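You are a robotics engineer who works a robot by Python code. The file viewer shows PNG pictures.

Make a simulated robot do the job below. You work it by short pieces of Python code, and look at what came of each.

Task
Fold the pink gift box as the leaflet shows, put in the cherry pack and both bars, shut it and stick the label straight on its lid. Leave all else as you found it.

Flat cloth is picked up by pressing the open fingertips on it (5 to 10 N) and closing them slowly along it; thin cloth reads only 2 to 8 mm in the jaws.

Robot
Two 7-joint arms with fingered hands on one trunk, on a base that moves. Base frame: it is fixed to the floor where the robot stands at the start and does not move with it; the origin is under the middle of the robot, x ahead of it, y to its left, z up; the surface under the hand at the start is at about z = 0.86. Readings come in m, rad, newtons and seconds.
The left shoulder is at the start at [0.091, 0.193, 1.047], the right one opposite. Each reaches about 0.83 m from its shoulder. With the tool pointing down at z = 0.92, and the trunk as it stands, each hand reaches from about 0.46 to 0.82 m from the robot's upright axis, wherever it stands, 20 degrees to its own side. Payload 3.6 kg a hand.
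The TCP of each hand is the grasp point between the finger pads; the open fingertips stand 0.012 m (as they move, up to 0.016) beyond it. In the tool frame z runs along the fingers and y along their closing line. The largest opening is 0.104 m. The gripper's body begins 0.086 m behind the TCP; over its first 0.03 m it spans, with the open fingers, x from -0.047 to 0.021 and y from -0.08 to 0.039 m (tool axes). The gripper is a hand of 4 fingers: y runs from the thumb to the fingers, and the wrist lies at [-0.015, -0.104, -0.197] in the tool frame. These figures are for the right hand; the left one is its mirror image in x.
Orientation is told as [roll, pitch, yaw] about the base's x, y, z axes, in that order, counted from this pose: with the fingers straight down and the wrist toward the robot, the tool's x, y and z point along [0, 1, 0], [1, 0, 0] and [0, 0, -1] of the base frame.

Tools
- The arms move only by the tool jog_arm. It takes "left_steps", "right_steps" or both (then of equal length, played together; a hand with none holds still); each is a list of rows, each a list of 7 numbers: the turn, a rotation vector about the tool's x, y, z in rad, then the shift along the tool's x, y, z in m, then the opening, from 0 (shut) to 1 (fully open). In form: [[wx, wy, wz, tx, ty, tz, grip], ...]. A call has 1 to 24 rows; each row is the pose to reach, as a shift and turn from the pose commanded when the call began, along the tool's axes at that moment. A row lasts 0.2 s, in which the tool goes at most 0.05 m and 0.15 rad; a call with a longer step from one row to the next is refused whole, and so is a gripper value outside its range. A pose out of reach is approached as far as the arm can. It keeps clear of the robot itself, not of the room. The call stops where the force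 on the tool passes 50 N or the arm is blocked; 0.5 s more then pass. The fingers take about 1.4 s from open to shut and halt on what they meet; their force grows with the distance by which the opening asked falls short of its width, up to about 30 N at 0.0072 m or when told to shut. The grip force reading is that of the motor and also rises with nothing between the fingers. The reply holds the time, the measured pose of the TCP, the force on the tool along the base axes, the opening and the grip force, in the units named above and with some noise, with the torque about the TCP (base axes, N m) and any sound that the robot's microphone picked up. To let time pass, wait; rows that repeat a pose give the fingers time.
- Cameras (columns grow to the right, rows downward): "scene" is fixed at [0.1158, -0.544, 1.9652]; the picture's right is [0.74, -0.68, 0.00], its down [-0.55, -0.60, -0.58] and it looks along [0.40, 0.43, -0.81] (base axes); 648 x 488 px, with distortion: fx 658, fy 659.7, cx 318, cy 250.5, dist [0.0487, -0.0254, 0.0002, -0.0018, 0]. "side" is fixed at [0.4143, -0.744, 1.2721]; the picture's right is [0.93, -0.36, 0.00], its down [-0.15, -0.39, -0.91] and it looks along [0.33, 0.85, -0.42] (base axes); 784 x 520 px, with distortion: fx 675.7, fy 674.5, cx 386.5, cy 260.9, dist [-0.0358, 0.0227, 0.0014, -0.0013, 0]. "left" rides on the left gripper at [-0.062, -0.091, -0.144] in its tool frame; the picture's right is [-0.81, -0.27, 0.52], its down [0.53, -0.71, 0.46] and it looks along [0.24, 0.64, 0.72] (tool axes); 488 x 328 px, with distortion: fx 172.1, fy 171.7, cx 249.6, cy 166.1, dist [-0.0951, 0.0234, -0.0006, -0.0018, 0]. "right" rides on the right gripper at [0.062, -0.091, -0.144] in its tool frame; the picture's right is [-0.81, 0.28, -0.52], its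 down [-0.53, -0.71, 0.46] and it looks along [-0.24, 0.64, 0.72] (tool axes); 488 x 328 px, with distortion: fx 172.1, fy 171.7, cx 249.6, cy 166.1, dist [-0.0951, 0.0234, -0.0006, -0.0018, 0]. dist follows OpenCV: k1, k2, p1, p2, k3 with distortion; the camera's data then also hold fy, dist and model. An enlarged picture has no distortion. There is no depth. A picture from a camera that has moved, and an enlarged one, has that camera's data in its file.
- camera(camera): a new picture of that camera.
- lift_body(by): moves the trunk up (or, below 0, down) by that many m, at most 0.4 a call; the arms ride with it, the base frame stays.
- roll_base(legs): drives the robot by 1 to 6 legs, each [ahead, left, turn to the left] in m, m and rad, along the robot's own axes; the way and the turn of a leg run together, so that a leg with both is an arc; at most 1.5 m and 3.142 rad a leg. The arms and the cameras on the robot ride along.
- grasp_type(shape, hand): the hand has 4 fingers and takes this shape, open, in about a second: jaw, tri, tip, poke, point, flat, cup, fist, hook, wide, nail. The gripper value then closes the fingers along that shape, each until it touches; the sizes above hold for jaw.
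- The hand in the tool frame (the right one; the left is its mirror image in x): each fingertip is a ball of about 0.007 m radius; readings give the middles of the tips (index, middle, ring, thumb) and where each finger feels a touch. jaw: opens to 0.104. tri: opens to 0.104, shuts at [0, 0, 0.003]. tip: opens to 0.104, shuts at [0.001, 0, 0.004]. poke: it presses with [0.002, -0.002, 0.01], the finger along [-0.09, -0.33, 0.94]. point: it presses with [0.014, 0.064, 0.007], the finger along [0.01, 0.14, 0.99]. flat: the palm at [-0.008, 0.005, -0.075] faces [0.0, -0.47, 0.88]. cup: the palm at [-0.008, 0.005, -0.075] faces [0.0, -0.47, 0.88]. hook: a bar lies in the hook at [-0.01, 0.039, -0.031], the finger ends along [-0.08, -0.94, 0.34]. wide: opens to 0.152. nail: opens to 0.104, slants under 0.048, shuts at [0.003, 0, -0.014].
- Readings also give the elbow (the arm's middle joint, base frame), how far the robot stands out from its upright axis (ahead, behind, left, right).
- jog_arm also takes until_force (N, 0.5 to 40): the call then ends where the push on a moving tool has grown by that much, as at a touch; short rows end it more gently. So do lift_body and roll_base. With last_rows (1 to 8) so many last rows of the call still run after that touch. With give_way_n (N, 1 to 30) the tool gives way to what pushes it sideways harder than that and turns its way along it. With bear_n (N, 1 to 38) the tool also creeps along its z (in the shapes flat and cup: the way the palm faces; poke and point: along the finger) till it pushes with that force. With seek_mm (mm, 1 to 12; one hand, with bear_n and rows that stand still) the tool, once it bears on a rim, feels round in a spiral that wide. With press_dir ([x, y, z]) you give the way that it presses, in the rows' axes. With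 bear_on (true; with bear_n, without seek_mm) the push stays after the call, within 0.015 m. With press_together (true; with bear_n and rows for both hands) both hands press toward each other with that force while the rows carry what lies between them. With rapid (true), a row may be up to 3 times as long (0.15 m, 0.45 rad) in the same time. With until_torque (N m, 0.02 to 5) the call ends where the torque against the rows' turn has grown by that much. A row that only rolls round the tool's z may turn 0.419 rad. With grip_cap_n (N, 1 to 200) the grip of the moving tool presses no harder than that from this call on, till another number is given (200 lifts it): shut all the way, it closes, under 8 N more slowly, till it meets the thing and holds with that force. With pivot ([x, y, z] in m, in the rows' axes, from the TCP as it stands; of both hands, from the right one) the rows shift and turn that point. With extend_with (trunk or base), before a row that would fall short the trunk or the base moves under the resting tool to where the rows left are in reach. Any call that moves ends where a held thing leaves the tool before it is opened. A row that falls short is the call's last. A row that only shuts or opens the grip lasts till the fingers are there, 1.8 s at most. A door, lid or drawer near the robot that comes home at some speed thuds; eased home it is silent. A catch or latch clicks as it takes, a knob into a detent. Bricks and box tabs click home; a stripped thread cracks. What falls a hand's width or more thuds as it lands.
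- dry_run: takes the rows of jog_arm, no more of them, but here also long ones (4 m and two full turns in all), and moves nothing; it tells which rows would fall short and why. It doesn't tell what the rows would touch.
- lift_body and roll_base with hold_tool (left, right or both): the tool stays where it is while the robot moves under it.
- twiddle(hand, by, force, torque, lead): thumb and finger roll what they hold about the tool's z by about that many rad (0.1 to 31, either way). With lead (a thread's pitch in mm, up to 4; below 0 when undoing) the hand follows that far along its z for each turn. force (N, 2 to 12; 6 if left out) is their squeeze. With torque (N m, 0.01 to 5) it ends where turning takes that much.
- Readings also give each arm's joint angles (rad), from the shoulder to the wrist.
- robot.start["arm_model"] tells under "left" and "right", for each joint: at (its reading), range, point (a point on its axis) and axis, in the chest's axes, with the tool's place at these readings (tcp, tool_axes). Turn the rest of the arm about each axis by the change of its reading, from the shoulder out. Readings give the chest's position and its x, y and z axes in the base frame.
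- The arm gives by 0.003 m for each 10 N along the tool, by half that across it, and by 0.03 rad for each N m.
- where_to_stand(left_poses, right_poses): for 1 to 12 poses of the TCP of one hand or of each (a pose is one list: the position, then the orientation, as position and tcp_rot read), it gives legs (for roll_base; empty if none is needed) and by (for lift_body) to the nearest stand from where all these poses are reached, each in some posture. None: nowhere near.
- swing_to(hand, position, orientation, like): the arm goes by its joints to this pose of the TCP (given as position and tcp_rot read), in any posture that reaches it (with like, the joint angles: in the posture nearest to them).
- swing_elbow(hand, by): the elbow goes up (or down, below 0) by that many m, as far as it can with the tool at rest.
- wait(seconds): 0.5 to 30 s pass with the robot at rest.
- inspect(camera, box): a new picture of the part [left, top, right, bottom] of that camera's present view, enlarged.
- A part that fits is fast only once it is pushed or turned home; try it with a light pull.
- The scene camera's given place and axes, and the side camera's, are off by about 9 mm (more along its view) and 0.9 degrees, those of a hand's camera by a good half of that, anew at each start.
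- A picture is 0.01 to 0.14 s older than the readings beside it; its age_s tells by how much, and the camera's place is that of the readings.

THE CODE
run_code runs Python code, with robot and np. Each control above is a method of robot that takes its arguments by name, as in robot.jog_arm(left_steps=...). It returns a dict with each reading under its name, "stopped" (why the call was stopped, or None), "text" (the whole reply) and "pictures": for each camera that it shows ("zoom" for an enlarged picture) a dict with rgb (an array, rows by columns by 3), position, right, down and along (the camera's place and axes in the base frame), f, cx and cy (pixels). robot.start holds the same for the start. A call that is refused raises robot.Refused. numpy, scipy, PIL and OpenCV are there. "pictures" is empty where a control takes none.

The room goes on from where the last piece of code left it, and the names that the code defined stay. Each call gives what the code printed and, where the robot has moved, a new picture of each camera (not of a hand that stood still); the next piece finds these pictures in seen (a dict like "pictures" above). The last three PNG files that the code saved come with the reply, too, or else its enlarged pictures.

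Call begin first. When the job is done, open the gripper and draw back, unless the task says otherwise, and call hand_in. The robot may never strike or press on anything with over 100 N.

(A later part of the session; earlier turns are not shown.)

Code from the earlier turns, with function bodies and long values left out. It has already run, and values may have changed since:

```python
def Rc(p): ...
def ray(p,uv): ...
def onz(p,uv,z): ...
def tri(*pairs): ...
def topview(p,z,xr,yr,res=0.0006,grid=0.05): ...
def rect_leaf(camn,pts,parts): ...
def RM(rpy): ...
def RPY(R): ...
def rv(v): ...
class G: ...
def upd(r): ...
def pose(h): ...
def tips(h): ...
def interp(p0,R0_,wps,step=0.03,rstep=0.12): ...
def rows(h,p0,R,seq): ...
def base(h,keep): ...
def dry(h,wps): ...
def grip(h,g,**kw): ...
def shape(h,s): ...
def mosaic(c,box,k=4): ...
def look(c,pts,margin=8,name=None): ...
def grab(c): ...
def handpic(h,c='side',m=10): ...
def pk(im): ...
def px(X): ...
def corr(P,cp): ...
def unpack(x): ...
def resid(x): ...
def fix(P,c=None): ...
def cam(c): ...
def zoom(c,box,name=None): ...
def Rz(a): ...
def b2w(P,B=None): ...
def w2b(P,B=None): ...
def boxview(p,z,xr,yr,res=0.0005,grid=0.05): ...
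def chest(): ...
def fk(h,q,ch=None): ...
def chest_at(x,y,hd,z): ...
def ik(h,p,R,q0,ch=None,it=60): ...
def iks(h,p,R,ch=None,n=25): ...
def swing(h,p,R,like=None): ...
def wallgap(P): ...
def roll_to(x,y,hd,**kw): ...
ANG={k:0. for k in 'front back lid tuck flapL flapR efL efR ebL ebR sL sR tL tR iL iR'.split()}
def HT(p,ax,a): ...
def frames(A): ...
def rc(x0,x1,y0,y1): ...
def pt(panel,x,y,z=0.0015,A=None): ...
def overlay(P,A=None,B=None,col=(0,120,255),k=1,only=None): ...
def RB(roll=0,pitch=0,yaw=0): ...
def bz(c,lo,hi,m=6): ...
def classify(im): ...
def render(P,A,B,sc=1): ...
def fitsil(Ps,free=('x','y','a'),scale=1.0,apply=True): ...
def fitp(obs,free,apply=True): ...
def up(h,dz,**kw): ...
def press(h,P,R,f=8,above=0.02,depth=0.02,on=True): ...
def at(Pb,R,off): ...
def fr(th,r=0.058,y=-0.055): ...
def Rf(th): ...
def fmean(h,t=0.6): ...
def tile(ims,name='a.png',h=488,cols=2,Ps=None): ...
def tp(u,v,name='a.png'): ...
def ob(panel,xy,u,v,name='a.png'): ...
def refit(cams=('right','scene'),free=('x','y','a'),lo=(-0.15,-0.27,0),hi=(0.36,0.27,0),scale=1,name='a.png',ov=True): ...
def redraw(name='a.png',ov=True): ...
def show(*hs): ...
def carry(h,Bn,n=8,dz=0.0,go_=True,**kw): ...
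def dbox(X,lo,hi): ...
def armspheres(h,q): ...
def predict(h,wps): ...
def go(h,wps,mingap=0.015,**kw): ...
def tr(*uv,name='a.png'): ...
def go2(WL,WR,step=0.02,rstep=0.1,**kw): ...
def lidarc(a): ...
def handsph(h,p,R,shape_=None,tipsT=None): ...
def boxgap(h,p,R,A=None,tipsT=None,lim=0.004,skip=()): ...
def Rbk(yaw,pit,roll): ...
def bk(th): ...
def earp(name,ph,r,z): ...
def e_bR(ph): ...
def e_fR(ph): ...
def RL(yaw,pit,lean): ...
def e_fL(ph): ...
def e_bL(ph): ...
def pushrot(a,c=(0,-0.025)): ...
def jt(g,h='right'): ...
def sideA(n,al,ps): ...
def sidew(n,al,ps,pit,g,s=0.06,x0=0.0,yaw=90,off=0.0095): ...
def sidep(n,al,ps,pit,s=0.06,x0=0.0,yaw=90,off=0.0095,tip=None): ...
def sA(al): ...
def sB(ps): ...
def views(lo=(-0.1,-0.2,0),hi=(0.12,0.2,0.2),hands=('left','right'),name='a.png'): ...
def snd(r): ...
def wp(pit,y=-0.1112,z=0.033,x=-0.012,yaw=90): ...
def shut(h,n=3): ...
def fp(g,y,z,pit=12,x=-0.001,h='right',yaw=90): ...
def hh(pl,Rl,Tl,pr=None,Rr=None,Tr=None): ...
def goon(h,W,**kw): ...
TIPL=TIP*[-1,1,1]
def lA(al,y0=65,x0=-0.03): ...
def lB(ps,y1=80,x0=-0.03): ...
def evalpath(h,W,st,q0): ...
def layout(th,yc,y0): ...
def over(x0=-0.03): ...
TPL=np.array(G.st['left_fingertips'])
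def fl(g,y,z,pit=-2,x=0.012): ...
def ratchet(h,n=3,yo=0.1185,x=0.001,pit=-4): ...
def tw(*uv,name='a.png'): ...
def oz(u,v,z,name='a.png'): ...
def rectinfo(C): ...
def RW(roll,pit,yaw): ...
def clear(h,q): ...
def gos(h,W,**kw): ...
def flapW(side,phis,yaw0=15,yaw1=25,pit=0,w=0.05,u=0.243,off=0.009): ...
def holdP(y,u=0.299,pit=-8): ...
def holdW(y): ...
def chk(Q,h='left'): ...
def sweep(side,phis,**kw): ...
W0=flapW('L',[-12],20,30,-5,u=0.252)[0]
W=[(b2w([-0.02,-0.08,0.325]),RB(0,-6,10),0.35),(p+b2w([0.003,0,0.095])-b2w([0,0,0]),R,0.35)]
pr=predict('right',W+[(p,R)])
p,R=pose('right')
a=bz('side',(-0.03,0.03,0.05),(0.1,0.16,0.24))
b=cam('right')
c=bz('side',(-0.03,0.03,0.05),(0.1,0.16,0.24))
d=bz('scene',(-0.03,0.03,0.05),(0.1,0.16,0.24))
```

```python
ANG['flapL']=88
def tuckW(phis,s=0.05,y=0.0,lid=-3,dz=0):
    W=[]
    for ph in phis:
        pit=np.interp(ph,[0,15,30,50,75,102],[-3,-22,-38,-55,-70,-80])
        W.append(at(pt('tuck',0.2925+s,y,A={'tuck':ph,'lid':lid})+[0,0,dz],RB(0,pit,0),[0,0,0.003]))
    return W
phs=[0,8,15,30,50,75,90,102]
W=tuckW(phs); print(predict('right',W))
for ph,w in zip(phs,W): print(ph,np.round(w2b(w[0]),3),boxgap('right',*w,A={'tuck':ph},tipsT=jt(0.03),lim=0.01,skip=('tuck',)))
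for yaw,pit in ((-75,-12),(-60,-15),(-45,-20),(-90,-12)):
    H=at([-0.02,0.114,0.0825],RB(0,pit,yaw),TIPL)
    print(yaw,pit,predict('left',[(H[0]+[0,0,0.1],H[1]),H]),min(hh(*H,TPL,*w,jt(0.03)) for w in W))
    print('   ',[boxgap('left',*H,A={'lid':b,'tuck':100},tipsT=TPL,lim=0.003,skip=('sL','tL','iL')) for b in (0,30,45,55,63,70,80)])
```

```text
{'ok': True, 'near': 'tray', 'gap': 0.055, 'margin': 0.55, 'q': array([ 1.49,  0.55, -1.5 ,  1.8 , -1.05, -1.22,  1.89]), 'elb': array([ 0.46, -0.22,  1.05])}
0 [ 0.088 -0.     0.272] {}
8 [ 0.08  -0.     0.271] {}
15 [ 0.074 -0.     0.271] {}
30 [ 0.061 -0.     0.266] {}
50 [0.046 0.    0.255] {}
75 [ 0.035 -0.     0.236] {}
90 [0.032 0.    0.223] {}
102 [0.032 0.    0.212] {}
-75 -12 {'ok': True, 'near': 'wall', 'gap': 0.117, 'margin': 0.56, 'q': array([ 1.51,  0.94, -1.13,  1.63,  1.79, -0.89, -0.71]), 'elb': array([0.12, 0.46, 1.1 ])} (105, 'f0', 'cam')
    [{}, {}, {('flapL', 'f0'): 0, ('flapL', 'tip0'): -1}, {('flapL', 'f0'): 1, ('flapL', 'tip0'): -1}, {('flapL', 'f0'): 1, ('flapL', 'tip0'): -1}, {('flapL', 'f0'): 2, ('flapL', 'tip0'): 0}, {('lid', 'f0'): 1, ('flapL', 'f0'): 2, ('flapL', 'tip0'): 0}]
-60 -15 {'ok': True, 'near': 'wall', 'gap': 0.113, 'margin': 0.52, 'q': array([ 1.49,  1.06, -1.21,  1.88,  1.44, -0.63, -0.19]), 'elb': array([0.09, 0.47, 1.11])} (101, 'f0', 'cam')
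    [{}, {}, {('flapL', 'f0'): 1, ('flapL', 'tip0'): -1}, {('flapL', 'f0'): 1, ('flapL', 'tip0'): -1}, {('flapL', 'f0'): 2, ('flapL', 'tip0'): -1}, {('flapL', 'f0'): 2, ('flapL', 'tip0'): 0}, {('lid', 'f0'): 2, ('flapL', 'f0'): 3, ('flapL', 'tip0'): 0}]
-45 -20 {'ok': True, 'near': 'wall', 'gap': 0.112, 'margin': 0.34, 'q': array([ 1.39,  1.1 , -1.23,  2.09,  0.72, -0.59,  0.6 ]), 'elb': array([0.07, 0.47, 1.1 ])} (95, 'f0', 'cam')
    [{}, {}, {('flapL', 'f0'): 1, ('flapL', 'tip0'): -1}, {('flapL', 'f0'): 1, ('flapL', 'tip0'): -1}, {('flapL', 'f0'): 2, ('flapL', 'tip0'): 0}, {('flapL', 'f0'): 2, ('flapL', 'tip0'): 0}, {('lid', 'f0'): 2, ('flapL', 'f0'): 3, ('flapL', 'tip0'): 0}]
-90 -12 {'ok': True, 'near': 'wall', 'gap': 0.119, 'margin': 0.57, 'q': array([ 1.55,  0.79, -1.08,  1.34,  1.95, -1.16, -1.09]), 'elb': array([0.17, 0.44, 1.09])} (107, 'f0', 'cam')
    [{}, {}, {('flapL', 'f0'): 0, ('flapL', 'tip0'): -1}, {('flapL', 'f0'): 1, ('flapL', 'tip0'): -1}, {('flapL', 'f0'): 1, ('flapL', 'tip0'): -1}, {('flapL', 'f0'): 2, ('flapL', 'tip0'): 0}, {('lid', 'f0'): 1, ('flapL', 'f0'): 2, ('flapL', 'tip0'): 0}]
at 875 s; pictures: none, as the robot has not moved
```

```python
H=at([-0.015,0.1138,0.0825],RB(0,-15,-60),TIPL)
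gos('left',[at([0.0,0.16,0.16],RB(0,-10,-40),TIPL),(H[0]+[0,0,0.025],H[1])])
gos('left',[(H[0]+[0,0,0.008],H[1])]*2)
G.Ps=[bz('side',(-0.05,0.08,0.05),(0.03,0.15,0.12)),bz('scene',(-0.05,0.08,0.05),(0.03,0.15,0.12))]
for h in ('left','right'):
    P=cam(h); P['cam']=h; P['tool']=pose(h); G.Ps.append(P)
redraw()
p,R=pose('left'); print(w2b(p+R@np.array(G.st['left_fingertips'][0])))
```

```text
L box [-0.032   0.1726  0.091 ] rpyB [  0.2 -15.  -60.1] F [0.2, -0.4, -0.3] w 0.0 gf 0.1 elb [0.09 0.47 1.12] q [ 1.54  1.05 -1.19  1.88  1.48 -0.69 -0.19] touch None
L box [-0.0363  0.172   0.0735] rpyB [ -0.2 -14.8 -59.9] F [0.7, -0.4, -0.2] w 0.0 gf 0.1 elb [0.1  0.47 1.11] q [ 1.5   1.05 -1.2   1.87  1.46 -0.66 -0.2 ] touch None
[-0.0179  0.1119  0.0893]
at 878 s; pictures: scene, left, side, a.png
```

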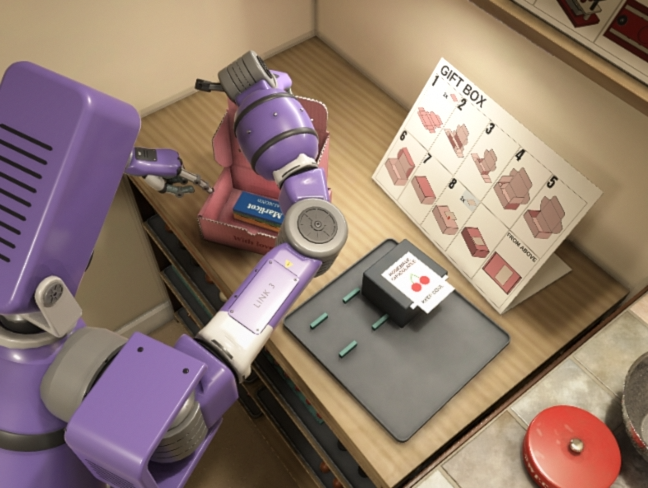

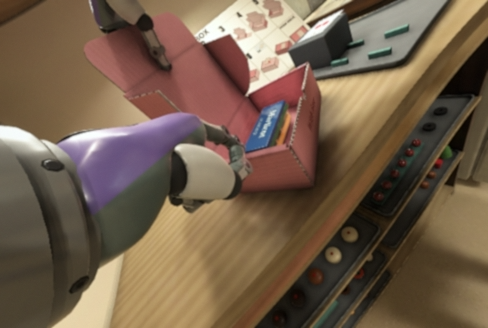

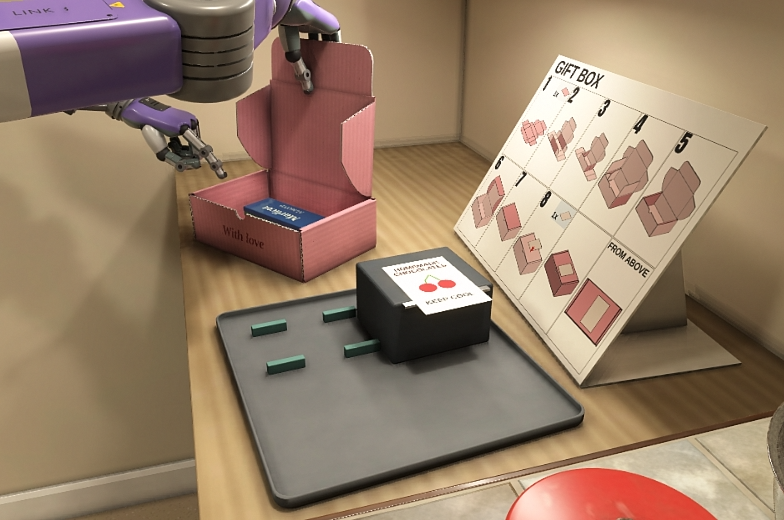

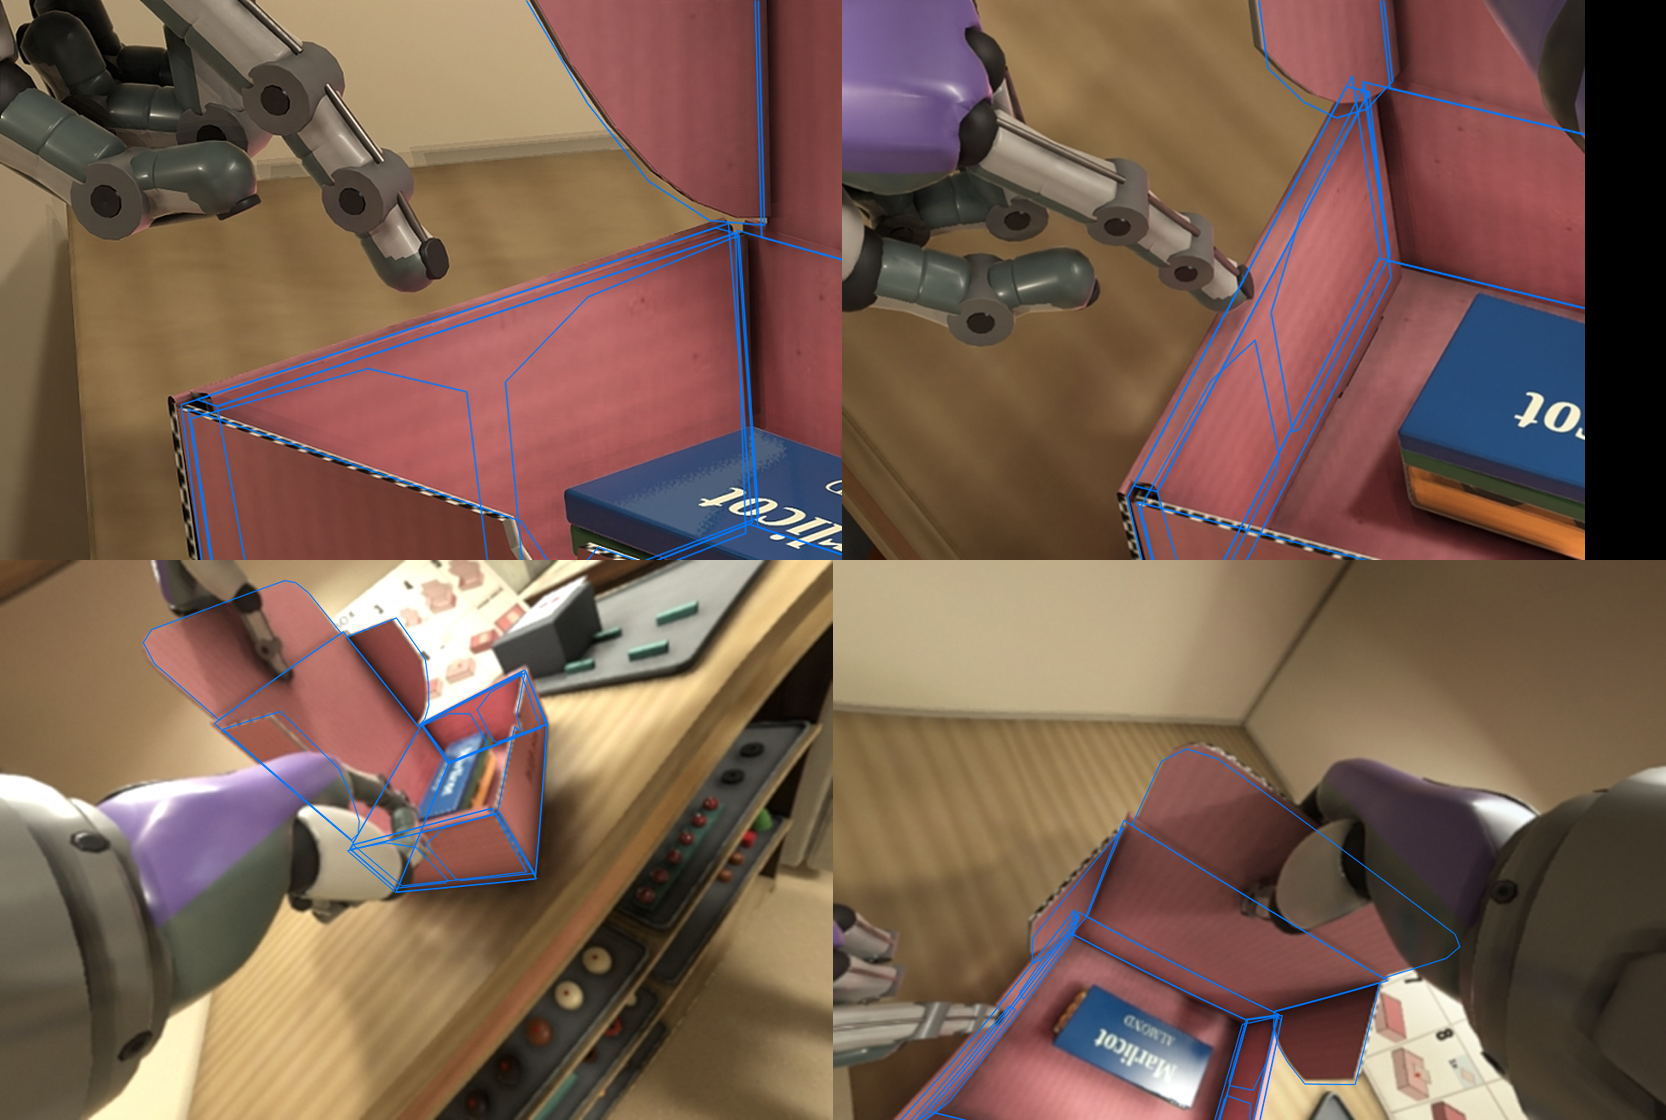

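```python
H=at([-0.015,0.1153,0.0825],RB(0,-15,-60),TIPL)
gos('left',[(H[0]+[0,0,0.006],H[1])]*2,quiet=True)
go('left',[(H[0]+[0,0,-0.008],H[1])],step=0.002,until_force=3)
p,R=pose('left'); print(w2b(p+R@np.array(G.st['left_fingertips'][0])))
r=go('left',[(p,R)]*6,bear_n=15,bear_on=True,press_dir=[float(v) for v in R.T@[0,0,-1]])
p,R=pose('left'); print(w2b(p+R@np.array(G.st['left_fingertips'][0])),G.st['left_fingertips'][0]); show('right')
```

```text
L box [-0.033   0.1745  0.066 ] rpyB [ -0.3 -15.2 -59.8] F [0.6, 1.0, 3.6] w 0.0 gf 0.0 elb [0.09 0.47 1.11] q [ 1.51  1.05 -1.24  1.85  1.48 -0.62 -0.22] touch [[-0.0141, 0.0622, 0.0046], None, None, None]
   >> stopped in row 8 (left hand): the force on the tool changed by as much as was asked; the commanded pose now lies on the row's line, as far along as the tool got []
[-0.0146  0.1144  0.0823]
L box [-0.0323  0.1732  0.0611] rpyB [ -0.1 -16.7 -59.8] F [-2.7, 2.2, 12.9] w 0.0 gf 0.2 elb [0.09 0.47 1.11] q [ 1.48  1.06 -1.23  1.85  1.49 -0.58 -0.25] touch [[-0.0141, 0.065, 0.003], None, None, None]
[-0.0136  0.1118  0.0814] [-0.0147, 0.0656, -0.0015]
R box [0.086  0.0157 0.2206] rpyB [ 0.1 -3.8  0.2] F [1.3, -1.8, 14.5] w 0.0 gf 30.4 elb [ 0.49 -0.11  1.2 ] q [ 2.02  0.23 -1.28  1.18  0.96 -1.31  0.77] touch [[0.0071, 0.0019, 0.0028], [-0.0111, 0.0024, 0.0025], [-0.028, 0.0024, -0.0023], [-0.0005, -0.0009, 0.0028]]
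at 882 s; pictures: scene, left, side
```

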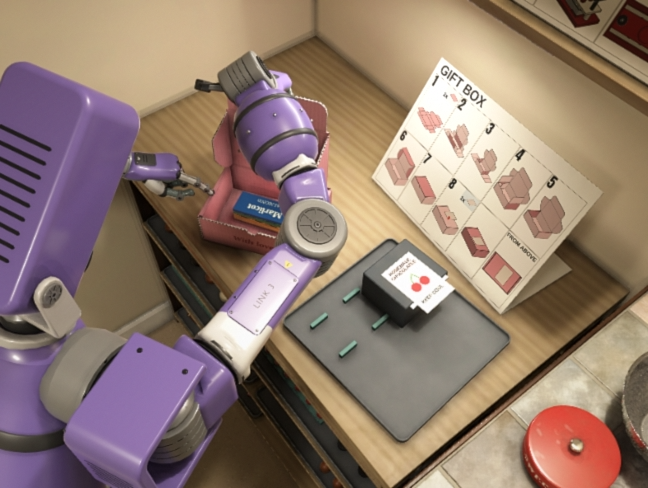

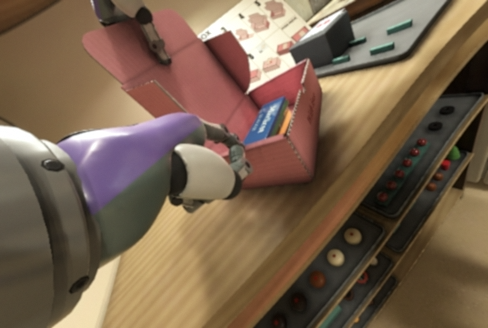

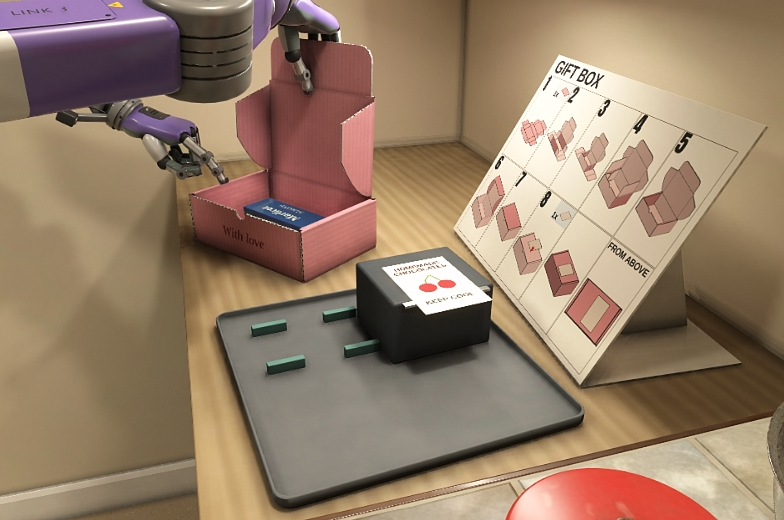

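```python
H=at([-0.015,0.1168,0.0825],RB(0,-15,-60),TIPL)
p,R=pose('left'); goon('left',[(p+[0,0,0.018],R)]*2,quiet=True); G.cmd={}
gos('left',[(H[0]+[0,0,0.006],H[1])]*2,quiet=True)
go('left',[(H[0]+[0,0,-0.008],H[1])],step=0.002,until_force=3,quiet=True)
p,R=pose('left'); print(w2b(p+R@np.array(G.st['left_fingertips'][0])))
d=Rz(G.B[2])@[-0.0007,0.0025,0]
r=go('left',[(p+d*f,R) for f in (0.3,0.6,1,1,1,1,1)],bear_n=15,bear_on=True,press_dir=[float(v) for v in R.T@[0,0,-1]])
p,R=pose('left'); print(w2b(p+R@np.array(G.st['left_fingertips'][0])),G.st['left_fingertips'][0],Rz(-G.B[2])@G.st['left_contact_force']); show('right')
tile([bz('side',(-0.05,0.08,0.05),(0.03,0.15,0.12)),bz('scene',(-0.05,0.08,0.05),(0.03,0.15,0.12))])
```

```text
[-0.0144  0.1163  0.0812]
L box [-0.0339  0.1784  0.0583] rpyB [ -0.2 -17.2 -59.8] F [-1.4, 0.5, 12.9] w 0.0 gf 0.0 elb [0.09 0.47 1.1 ] q [ 1.46  1.06 -1.22  1.85  1.5  -0.57 -0.28] touch [[-0.0158, 0.069, 0.0031], None, None, None]
[-0.0142  0.1181  0.0796] [-0.0133, 0.0656, -0.0019] [-0.9456  1.1471 12.9   ]
R box [0.0859 0.0159 0.2196] rpyB [ 0.1 -3.8  0.3] F [1.4, -0.2, 14.5] w 0.0 gf 30.5 elb [ 0.49 -0.11  1.2 ] q [ 2.02  0.23 -1.28  1.18  0.96 -1.31  0.77] touch [[0.0063, 0.0017, 0.0037], [-0.0112, 0.002, 0.0028], [-0.0276, 0.002, -0.002], [0.0001, -0.0013, 0.0029]]
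at 888 s; pictures: scene, left, side, a.png
```

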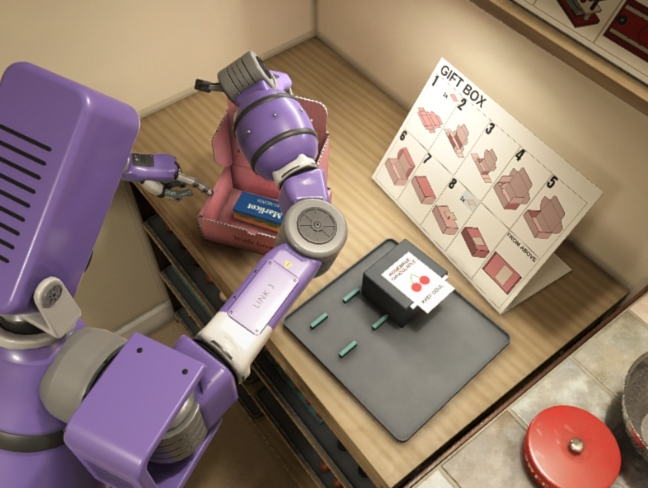

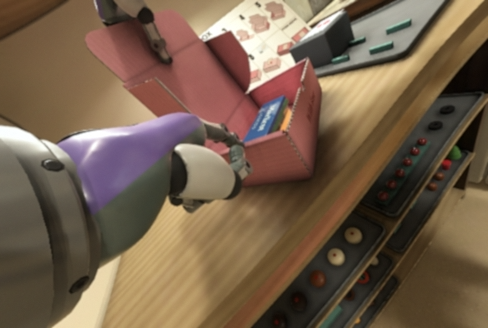

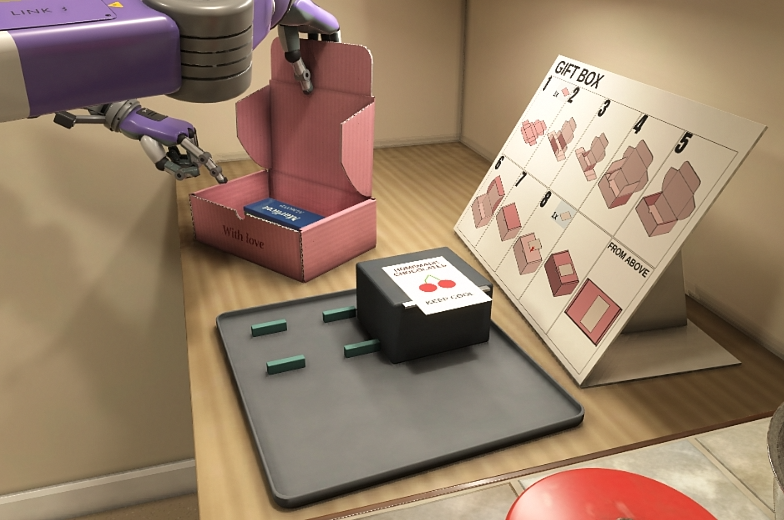

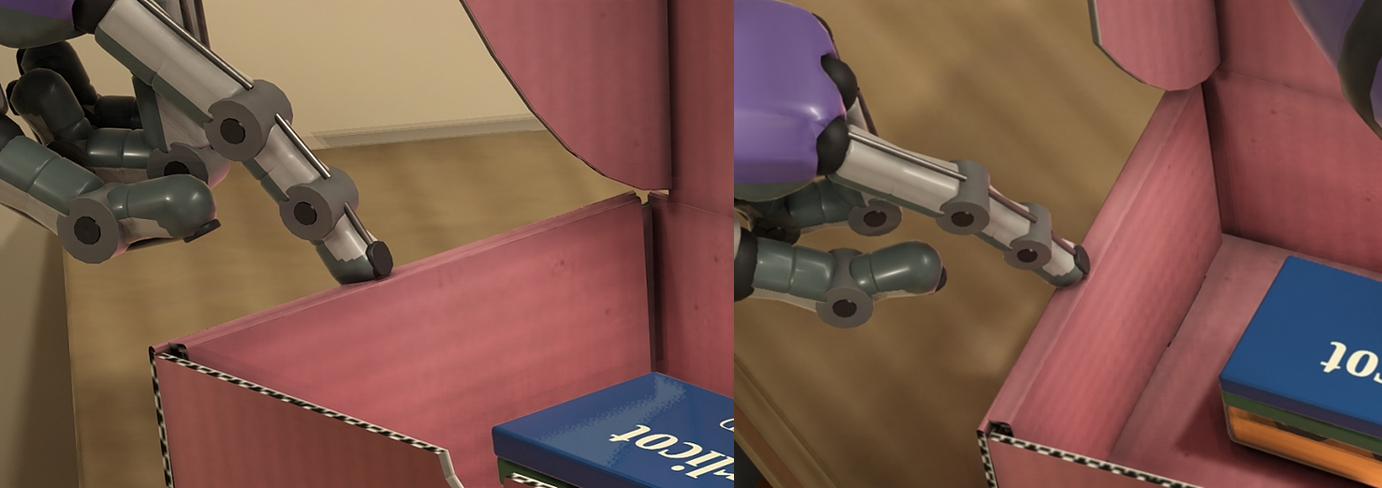

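```python
def holdwall(x=-0.015,y=0.1148,comp=0.0012,f=15,yaw=-60,pit=-15):
    H=at([x,y,0.0825],RB(0,pit,yaw),TIPL)
    gos('left',[(H[0]+[0,0,0.006],H[1])]*3,quiet=True)
    go('left',[(H[0]+[0,0,-0.008],H[1])],step=0.002,until_force=3,quiet=True)
    p,R=pose('left'); print(w2b(p+R@np.array(G.st['left_fingertips'][0])))
    d=Rz(G.B[2])@[-0.0005,comp,0]
    r=go('left',[(p+d*k,R) for k in (0.3,0.6,1,1,1,1,1)],bear_n=f,bear_on=True,press_dir=[float(v) for v in R.T@[0,0,-1]])
    p,R=pose('left'); print(w2b(p+R@np.array(G.st['left_fingertips'][0])),G.st['left_fingertips'][0],Rz(-G.B[2])@G.st['left_contact_force'])
p,R=pose('left'); goon('left',[(p+[0,0,0.022],R)]*2,quiet=True); G.cmd={}
holdwall()
tile([bz('side',(-0.05,0.08,0.05),(0.03,0.15,0.12)),bz('scene',(-0.05,0.08,0.05),(0.03,0.15,0.12))])
```

```text
[-0.0144  0.1168  0.0808]
L box [-0.0331  0.1755  0.0593] rpyB [ -0.1 -16.8 -59.8] F [-3.4, 2.6, 12.9] w 0.0002 gf 0.1 elb [0.09 0.47 1.1 ] q [ 1.46  1.05 -1.21  1.85  1.48 -0.59 -0.26] touch [[-0.0139, 0.0663, 0.0021], None, None, None]
[-0.0144  0.1143  0.08  ] [-0.0146, 0.0657, -0.0018] [-1.5859  3.9755 12.9   ]
at 893 s; pictures: scene, side, a.png
```

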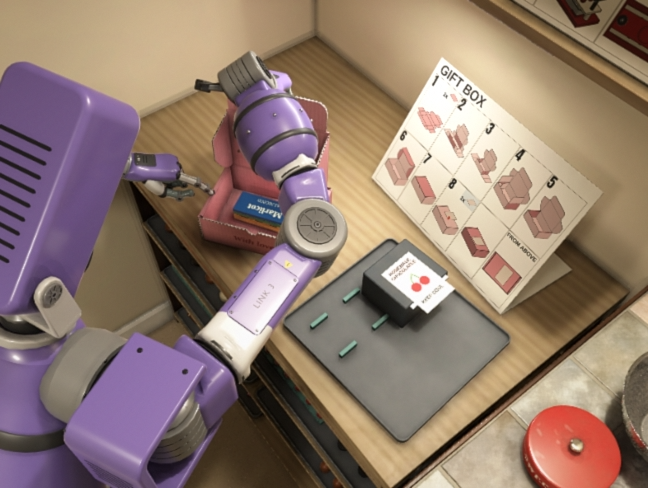

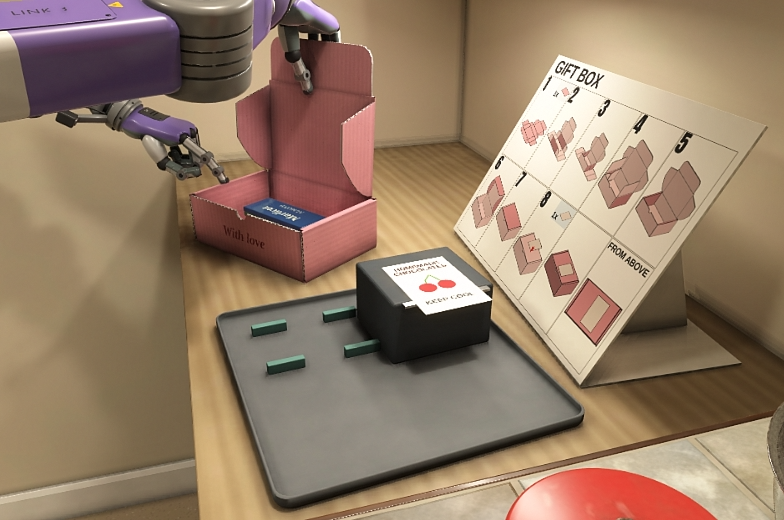

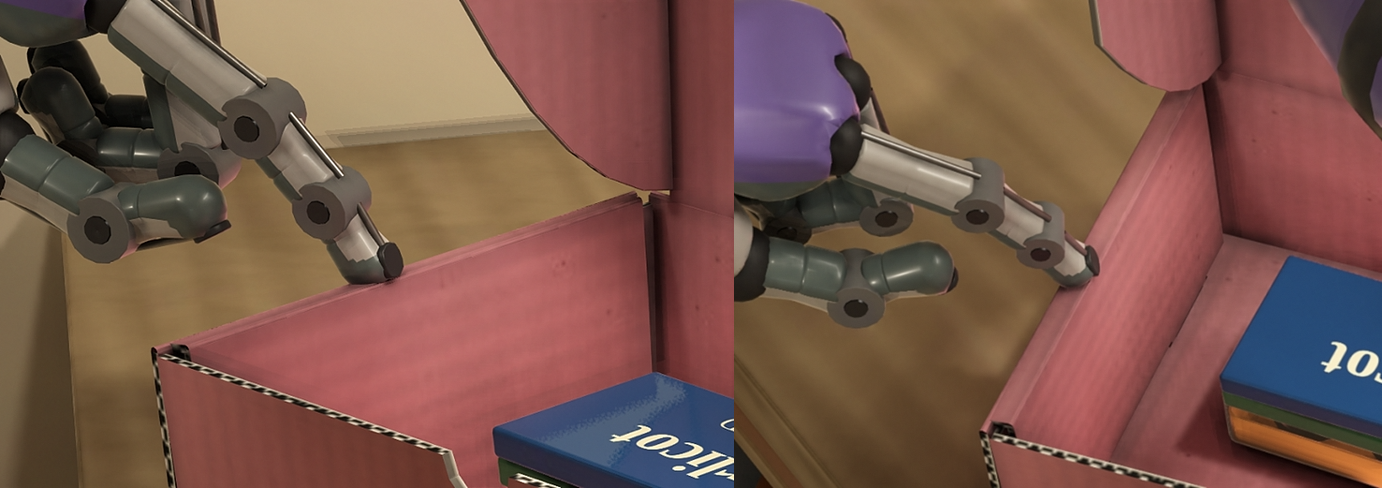

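```python
p,R=pose('left'); d=Rz(G.B[2])@[-0.0008,0.0022,0]
pc,Rc=G.cmd.get('left',(p,R))
r=upd(robot.jog_arm(left_steps=[[0,0,0,*[float(v) for v in R.T@d*k],1.0] for k in (0.3,0.6,1,1,1,1)],bear_n=15,bear_on=True,press_dir=[float(v) for v in R.T@[0,0,-1]])); show('left')
def ltip():
    p,R=pose('left'); print('ltip',np.round(w2b(p+R@np.array(G.st['left_fingertips'][0])),4),np.round(Rz(-G.B[2])@G.st['left_contact_force'],1))
ltip()
p,R=pose('right'); goon('right',[(p+[0,0,0.002],R,0)]*2,quiet=True)
grip('right',0.25); G.cmd={}
W=tuckW([0],s=0.05,y=0.012); goon('right',[(*W[0],0.25)],step=0.012); gos('right',[(*W[0],0.25)]*2); ltip()
views((-0.1,-0.15,0.0),(0.14,0.2,0.3)); redraw()
```

```text
L box [-0.0334  0.1769  0.0592] rpyB [ -0.2 -17.2 -59.8] F [1.1, -0.1, 16.3] w 0.0002 gf 0.1 elb [0.09 0.47 1.1 ] q [ 1.45  1.06 -1.2   1.85  1.49 -0.58 -0.26] touch [[-0.0154, 0.0663, 0.0042], None, None, None]
ltip [-0.015   0.1175  0.079 ] [ 0.9 -0.6 16.3]
R box [0.0868 0.0133 0.2642] rpyB [-0.1 -2.9 -0.1] F [0.3, 0.1, 0.1] w 0.0279 gf 0.1 elb [ 0.49 -0.1   1.23] q [ 2.1   0.19 -1.23  1.1   1.01 -1.39  0.71] touch None
R box [0.0873 0.0118 0.2721] rpyB [ 0.  -2.9 -0.1] F [0.7, 0.6, -0.2] w 0.0279 gf 0.1 elb [ 0.49 -0.1   1.22] q [ 2.11  0.19 -1.23  1.09  1.01 -1.39  0.7 ] touch None
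ltip [-0.0136  0.1164  0.0802] [ 0.3 -1.  16.4]
Traceback (most recent call last):
  File "code9", line 3, in look
    P=cam(c); uv=proj(P,pts); W,H=SIZE[c]
  File "code15", line 5, in cam
    def cam(c): return fix(robot.camera(camera=c)['pictures'][c],c)
                       ~~~^^^^^^^^^^^^^^^^^^^^^^^^^^^^^^^^^^^^^^^^^
  File "code15", line 4, in fix
    P=dict(P); P['cam']=c or P['cam']; Q=corr(P,CP); Q['fixed']=True; return Q
                                         ~~~~^^^^^^
  File "code14", line 31, in corr
    c=P['cam']; Q=dict(P); v=cp[c]; R=Rc(P)
                                      ~~^^^
TypeError: 'numpy.ndarray' object is not callable
at 900 s; pictures: scene, right, side
```

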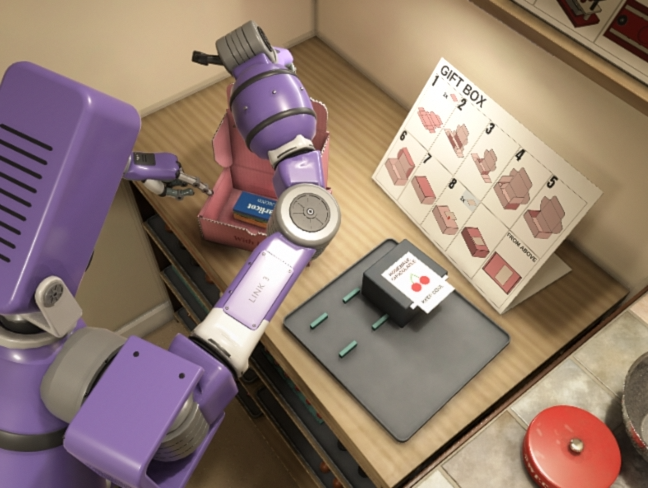

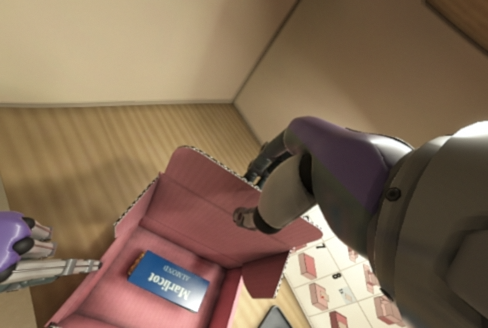

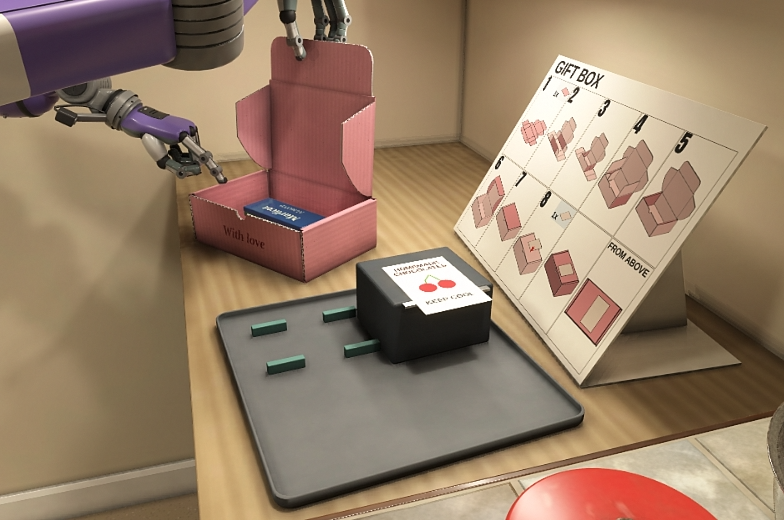

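```python
import linecache
L_=linecache.getlines('code4'); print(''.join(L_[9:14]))
src=[L_[9]]
for l in L_[10:]:
    if l.startswith((' ','\t')): src.append(l)
    else: break
exec(''.join(src))
views((-0.1,-0.15,0.0),(0.14,0.2,0.3)); redraw()
```

```text
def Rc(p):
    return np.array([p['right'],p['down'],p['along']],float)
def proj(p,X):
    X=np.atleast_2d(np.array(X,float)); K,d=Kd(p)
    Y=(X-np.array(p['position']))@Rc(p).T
at 900 s; pictures: a.png
```

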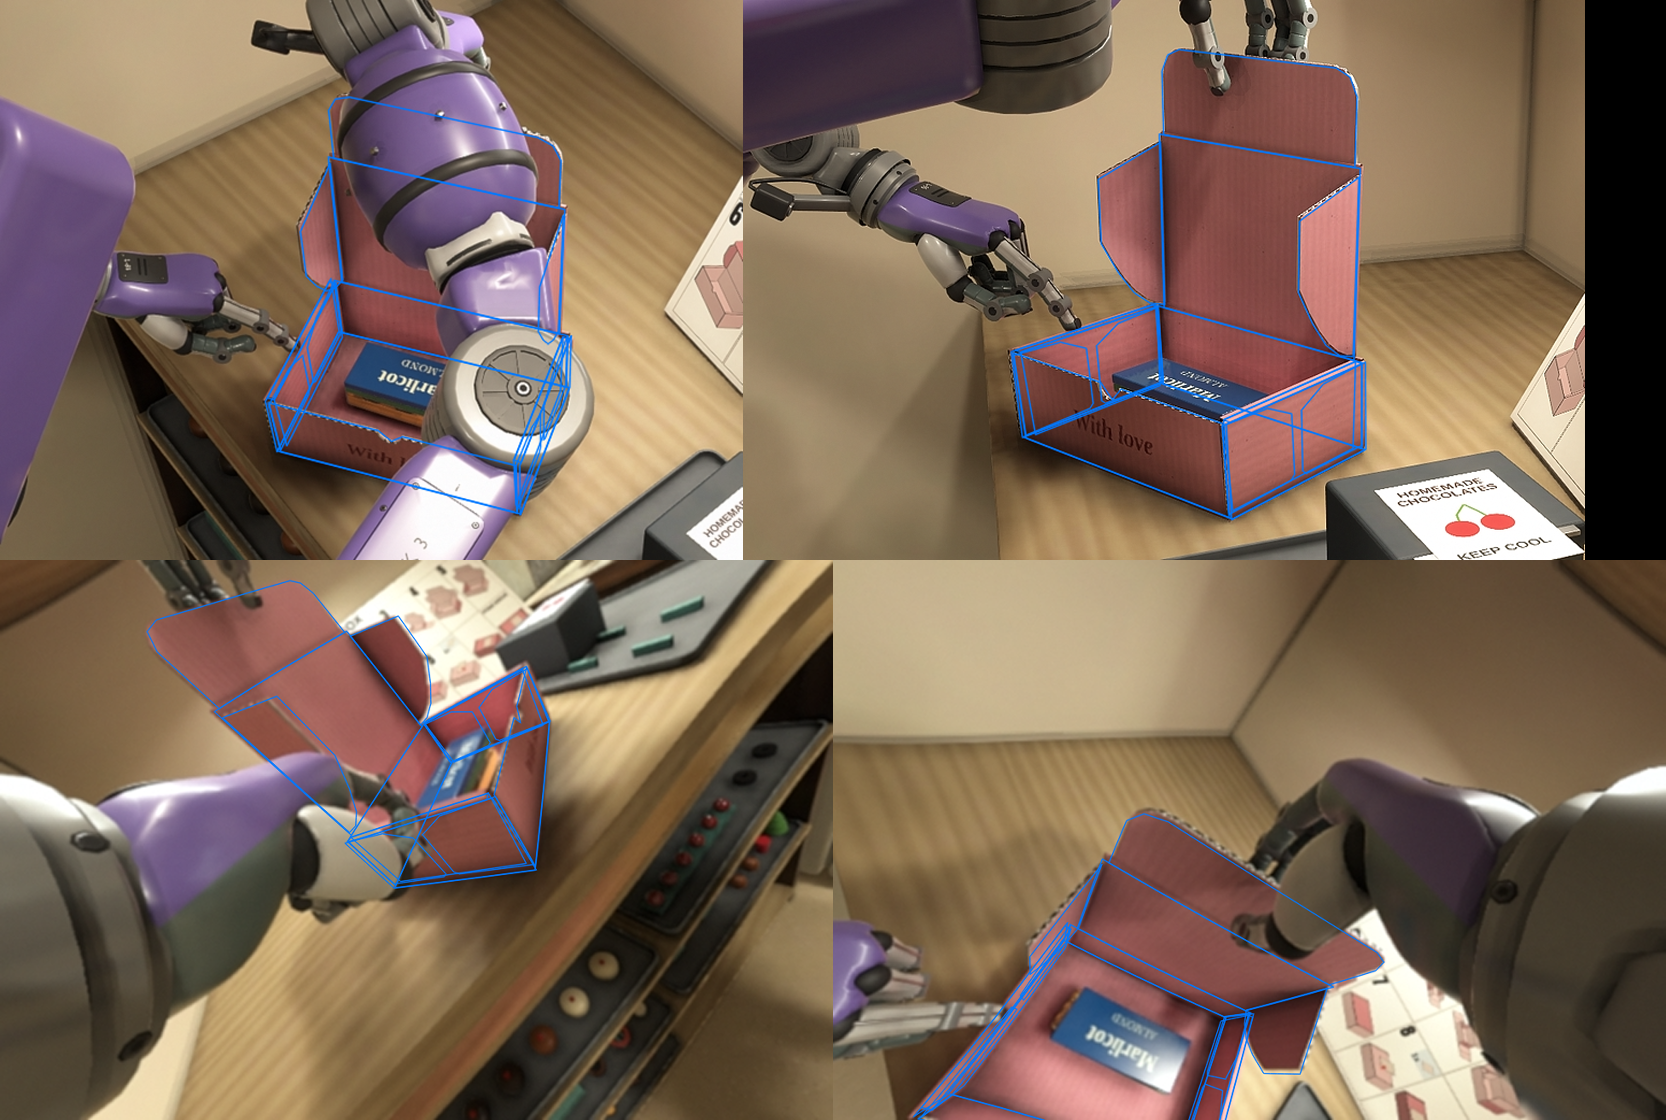

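```python
S_=0.047
W=tuckW([0],s=S_,y=0.012); gos('right',[(*W[0],0.25)]*2,quiet=True)
shut('right'); show('right')
def rF(): print('   RF box',np.round(Rz(-G.B[2])@G.st['right_contact_force'],1),G.st.get('right_contact_torque')); ltip()
for phs in ([4,8,15],[22,30,35]):
    W=[(*w,0) for w in tuckW(phs,s=S_,y=0.012,dz=-0.001)]
    r=go('right',W,step=0.004,rstep=0.04); rF()
    if r['stopped']: break
ANG['tuck']=35
views((-0.1,-0.15,0.0),(0.14,0.2,0.3)); redraw()
```

```text
shut w 0.0 30.2 [0.2, -0.1, -1.0] []
R box [0.0876 0.0105 0.2675] rpyB [-0.1 -3.   0.1] F [0.2, -0.1, -1.0] w 0.0 gf 30.2 elb [ 0.49 -0.1   1.22] q [ 2.1   0.19 -1.23  1.09  1.01 -1.39  0.69] touch [[0.0061, -0.0005, 0.0029], [-0.011, -0.0008, 0.0031], [-0.0279, -0.0009, -0.0003], [0.0005, -0.0042, 0.0025]]
R box [0.0756 0.0134 0.2696] rpyB [  0.3 -21.9   0.3] F [1.0, -2.3, 3.6] w 0.0 gf 30.2 elb [ 0.5  -0.16  1.19] q [ 2.02  0.39 -1.29  1.56  0.7  -1.27  1.02] touch [[0.0052, -0.0001, 0.002], [-0.009, -0.0002, 0.0029], [-0.0265, 0.0006, 0.0002], [0.0013, -0.0042, 0.0029]]
   RF box [-0.3 -2.5  3.6] None
ltip [-0.0128  0.1168  0.0796] [-0.4 -2.2 14.7]
R box [0.0572 0.0125 0.2649] rpyB [ -0.1 -42.7   0.1] F [0.5, -3.5, 10.8] w 0.0 gf 30.1 elb [ 0.5  -0.2   1.15] q [ 1.87  0.51 -1.35  1.87  0.17 -1.23  1.31] touch [[0.004, 0.0007, 0.002], [-0.0129, -0.0008, 0.0029], [-0.0273, 0.0017, -0.0008], [-0.0001, -0.0039, 0.0025]]
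   RF box [-1.4 -3.3 10.8] None
ltip [-0.014   0.1167  0.08  ] [ 0.8  0.3 16.2]
at 908 s; pictures: scene, right, side, a.png
```

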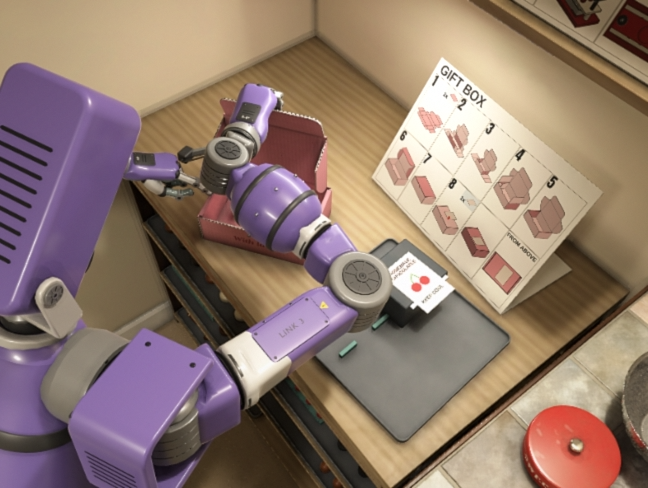

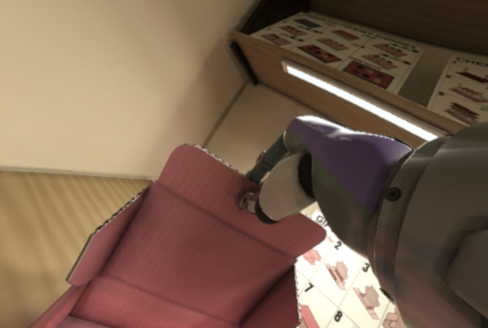

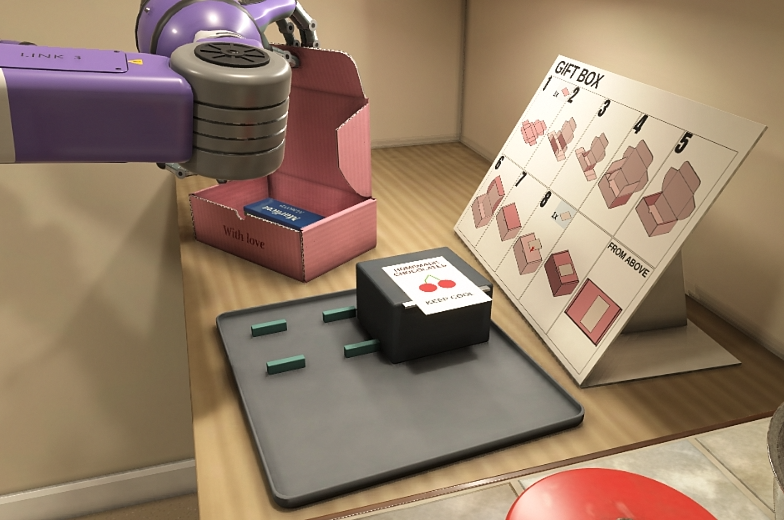

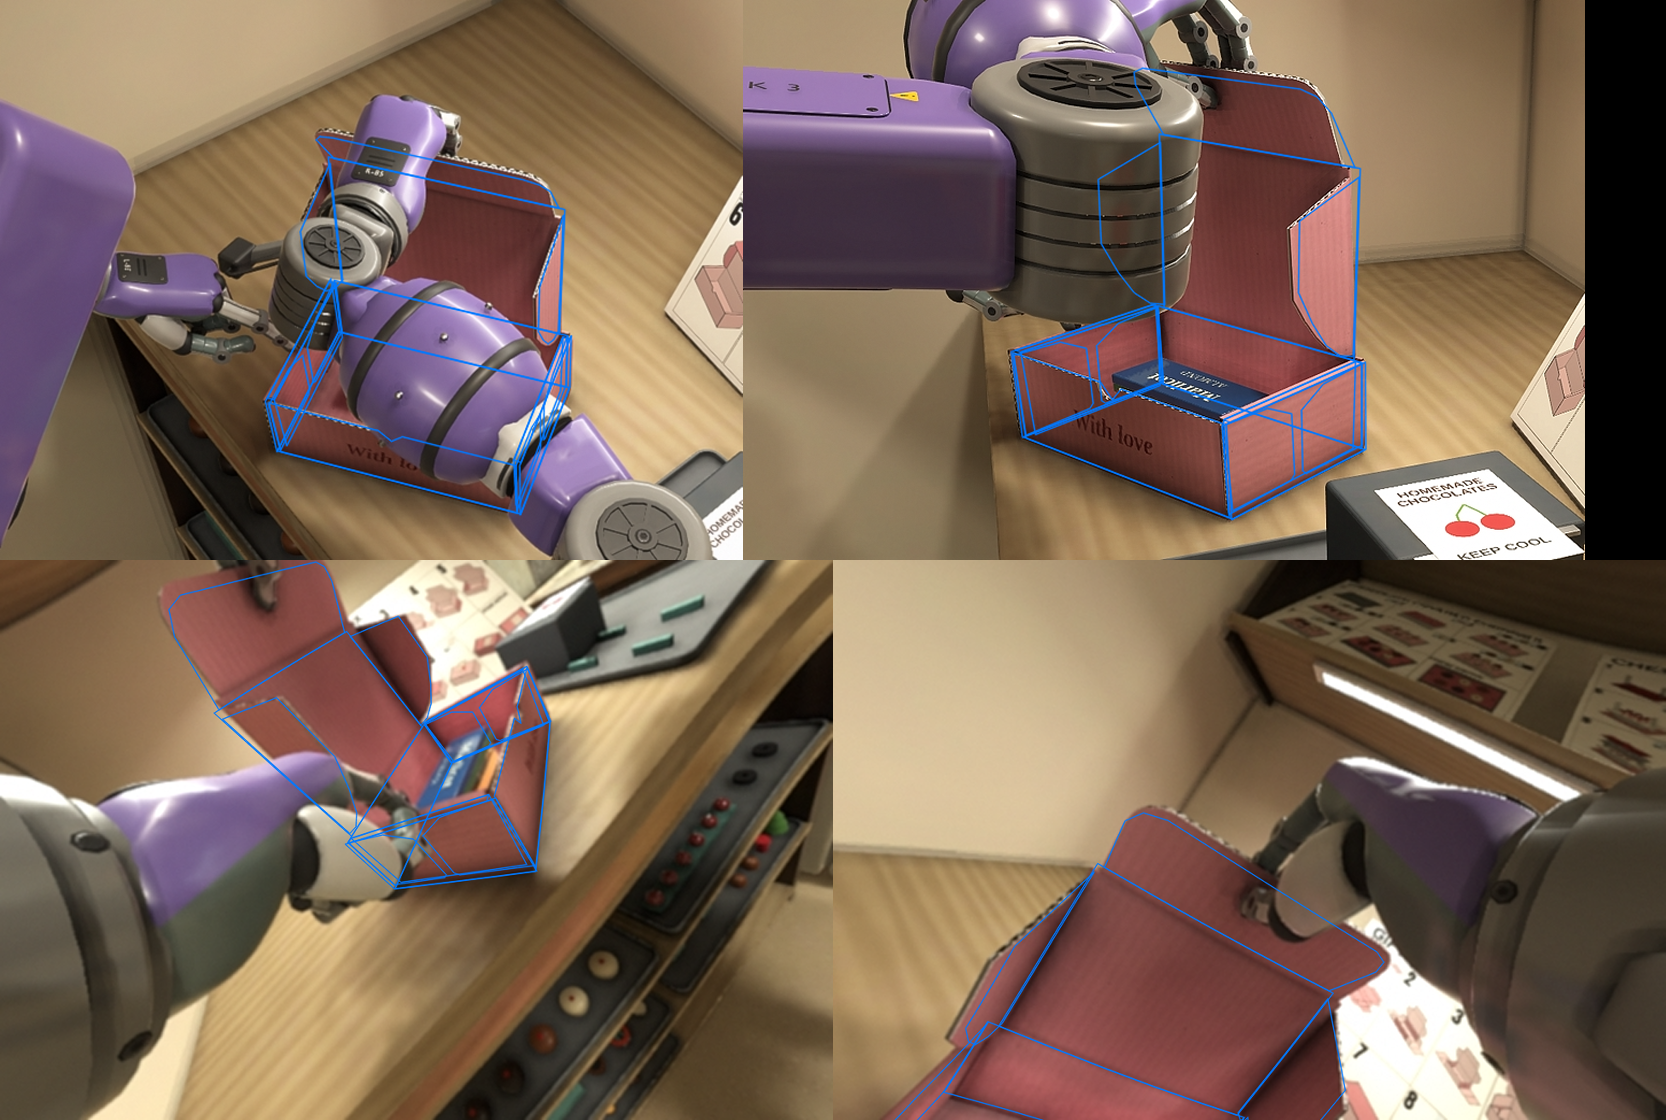

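```python
for phs in ([42,50],[58,66,75]):
    W=[(*w,0) for w in tuckW(phs,s=S_,y=0.012,dz=0.0,lid=-4)]
    r=go('right',W,step=0.004,rstep=0.04); rF()
    if r['stopped']: break
ANG['tuck']=72; ANG['lid']=-3
views((-0.1,-0.15,0.0),(0.14,0.2,0.3)); redraw()
```

```text
R box [0.0505 0.0109 0.2524] rpyB [ -0.4 -55.2   0.3] F [0.6, -3.4, 9.1] w 0.0 gf 29.9 elb [ 0.49 -0.21  1.12] q [ 1.74  0.54 -1.41  1.93 -0.23 -1.2   1.48] touch [[0.0062, 0.0006, 0.0026], [-0.0092, 0.0003, 0.0029], [-0.0271, 0.0003, 0.0004], [0.0004, -0.0036, 0.0019]]
   RF box [-1.2 -3.2  9.1] None
ltip [-0.0146  0.1154  0.0805] [ 0.4 -0.6 14.2]
R box [0.0397 0.0132 0.2325] rpyB [ -0.4 -69.9   0. ] F [-0.1, -1.9, 6.3] w 0.0 gf 30.4 elb [ 0.48 -0.21  1.08] q [ 1.59  0.54 -1.47  1.89 -0.71 -1.21  1.69] touch [[0.0053, 0.0002, 0.0034], [-0.0129, -0.0006, 0.004], [-0.0277, -0.0015, 0.0001], [-0.0006, -0.0046, 0.0022]]
   RF box [-1.1 -1.6  6.3] None
ltip [-0.0146  0.1152  0.0806] [ 0.3 -0.2 15.1]
at 911 s; pictures: scene, right, left, side, a.png
```

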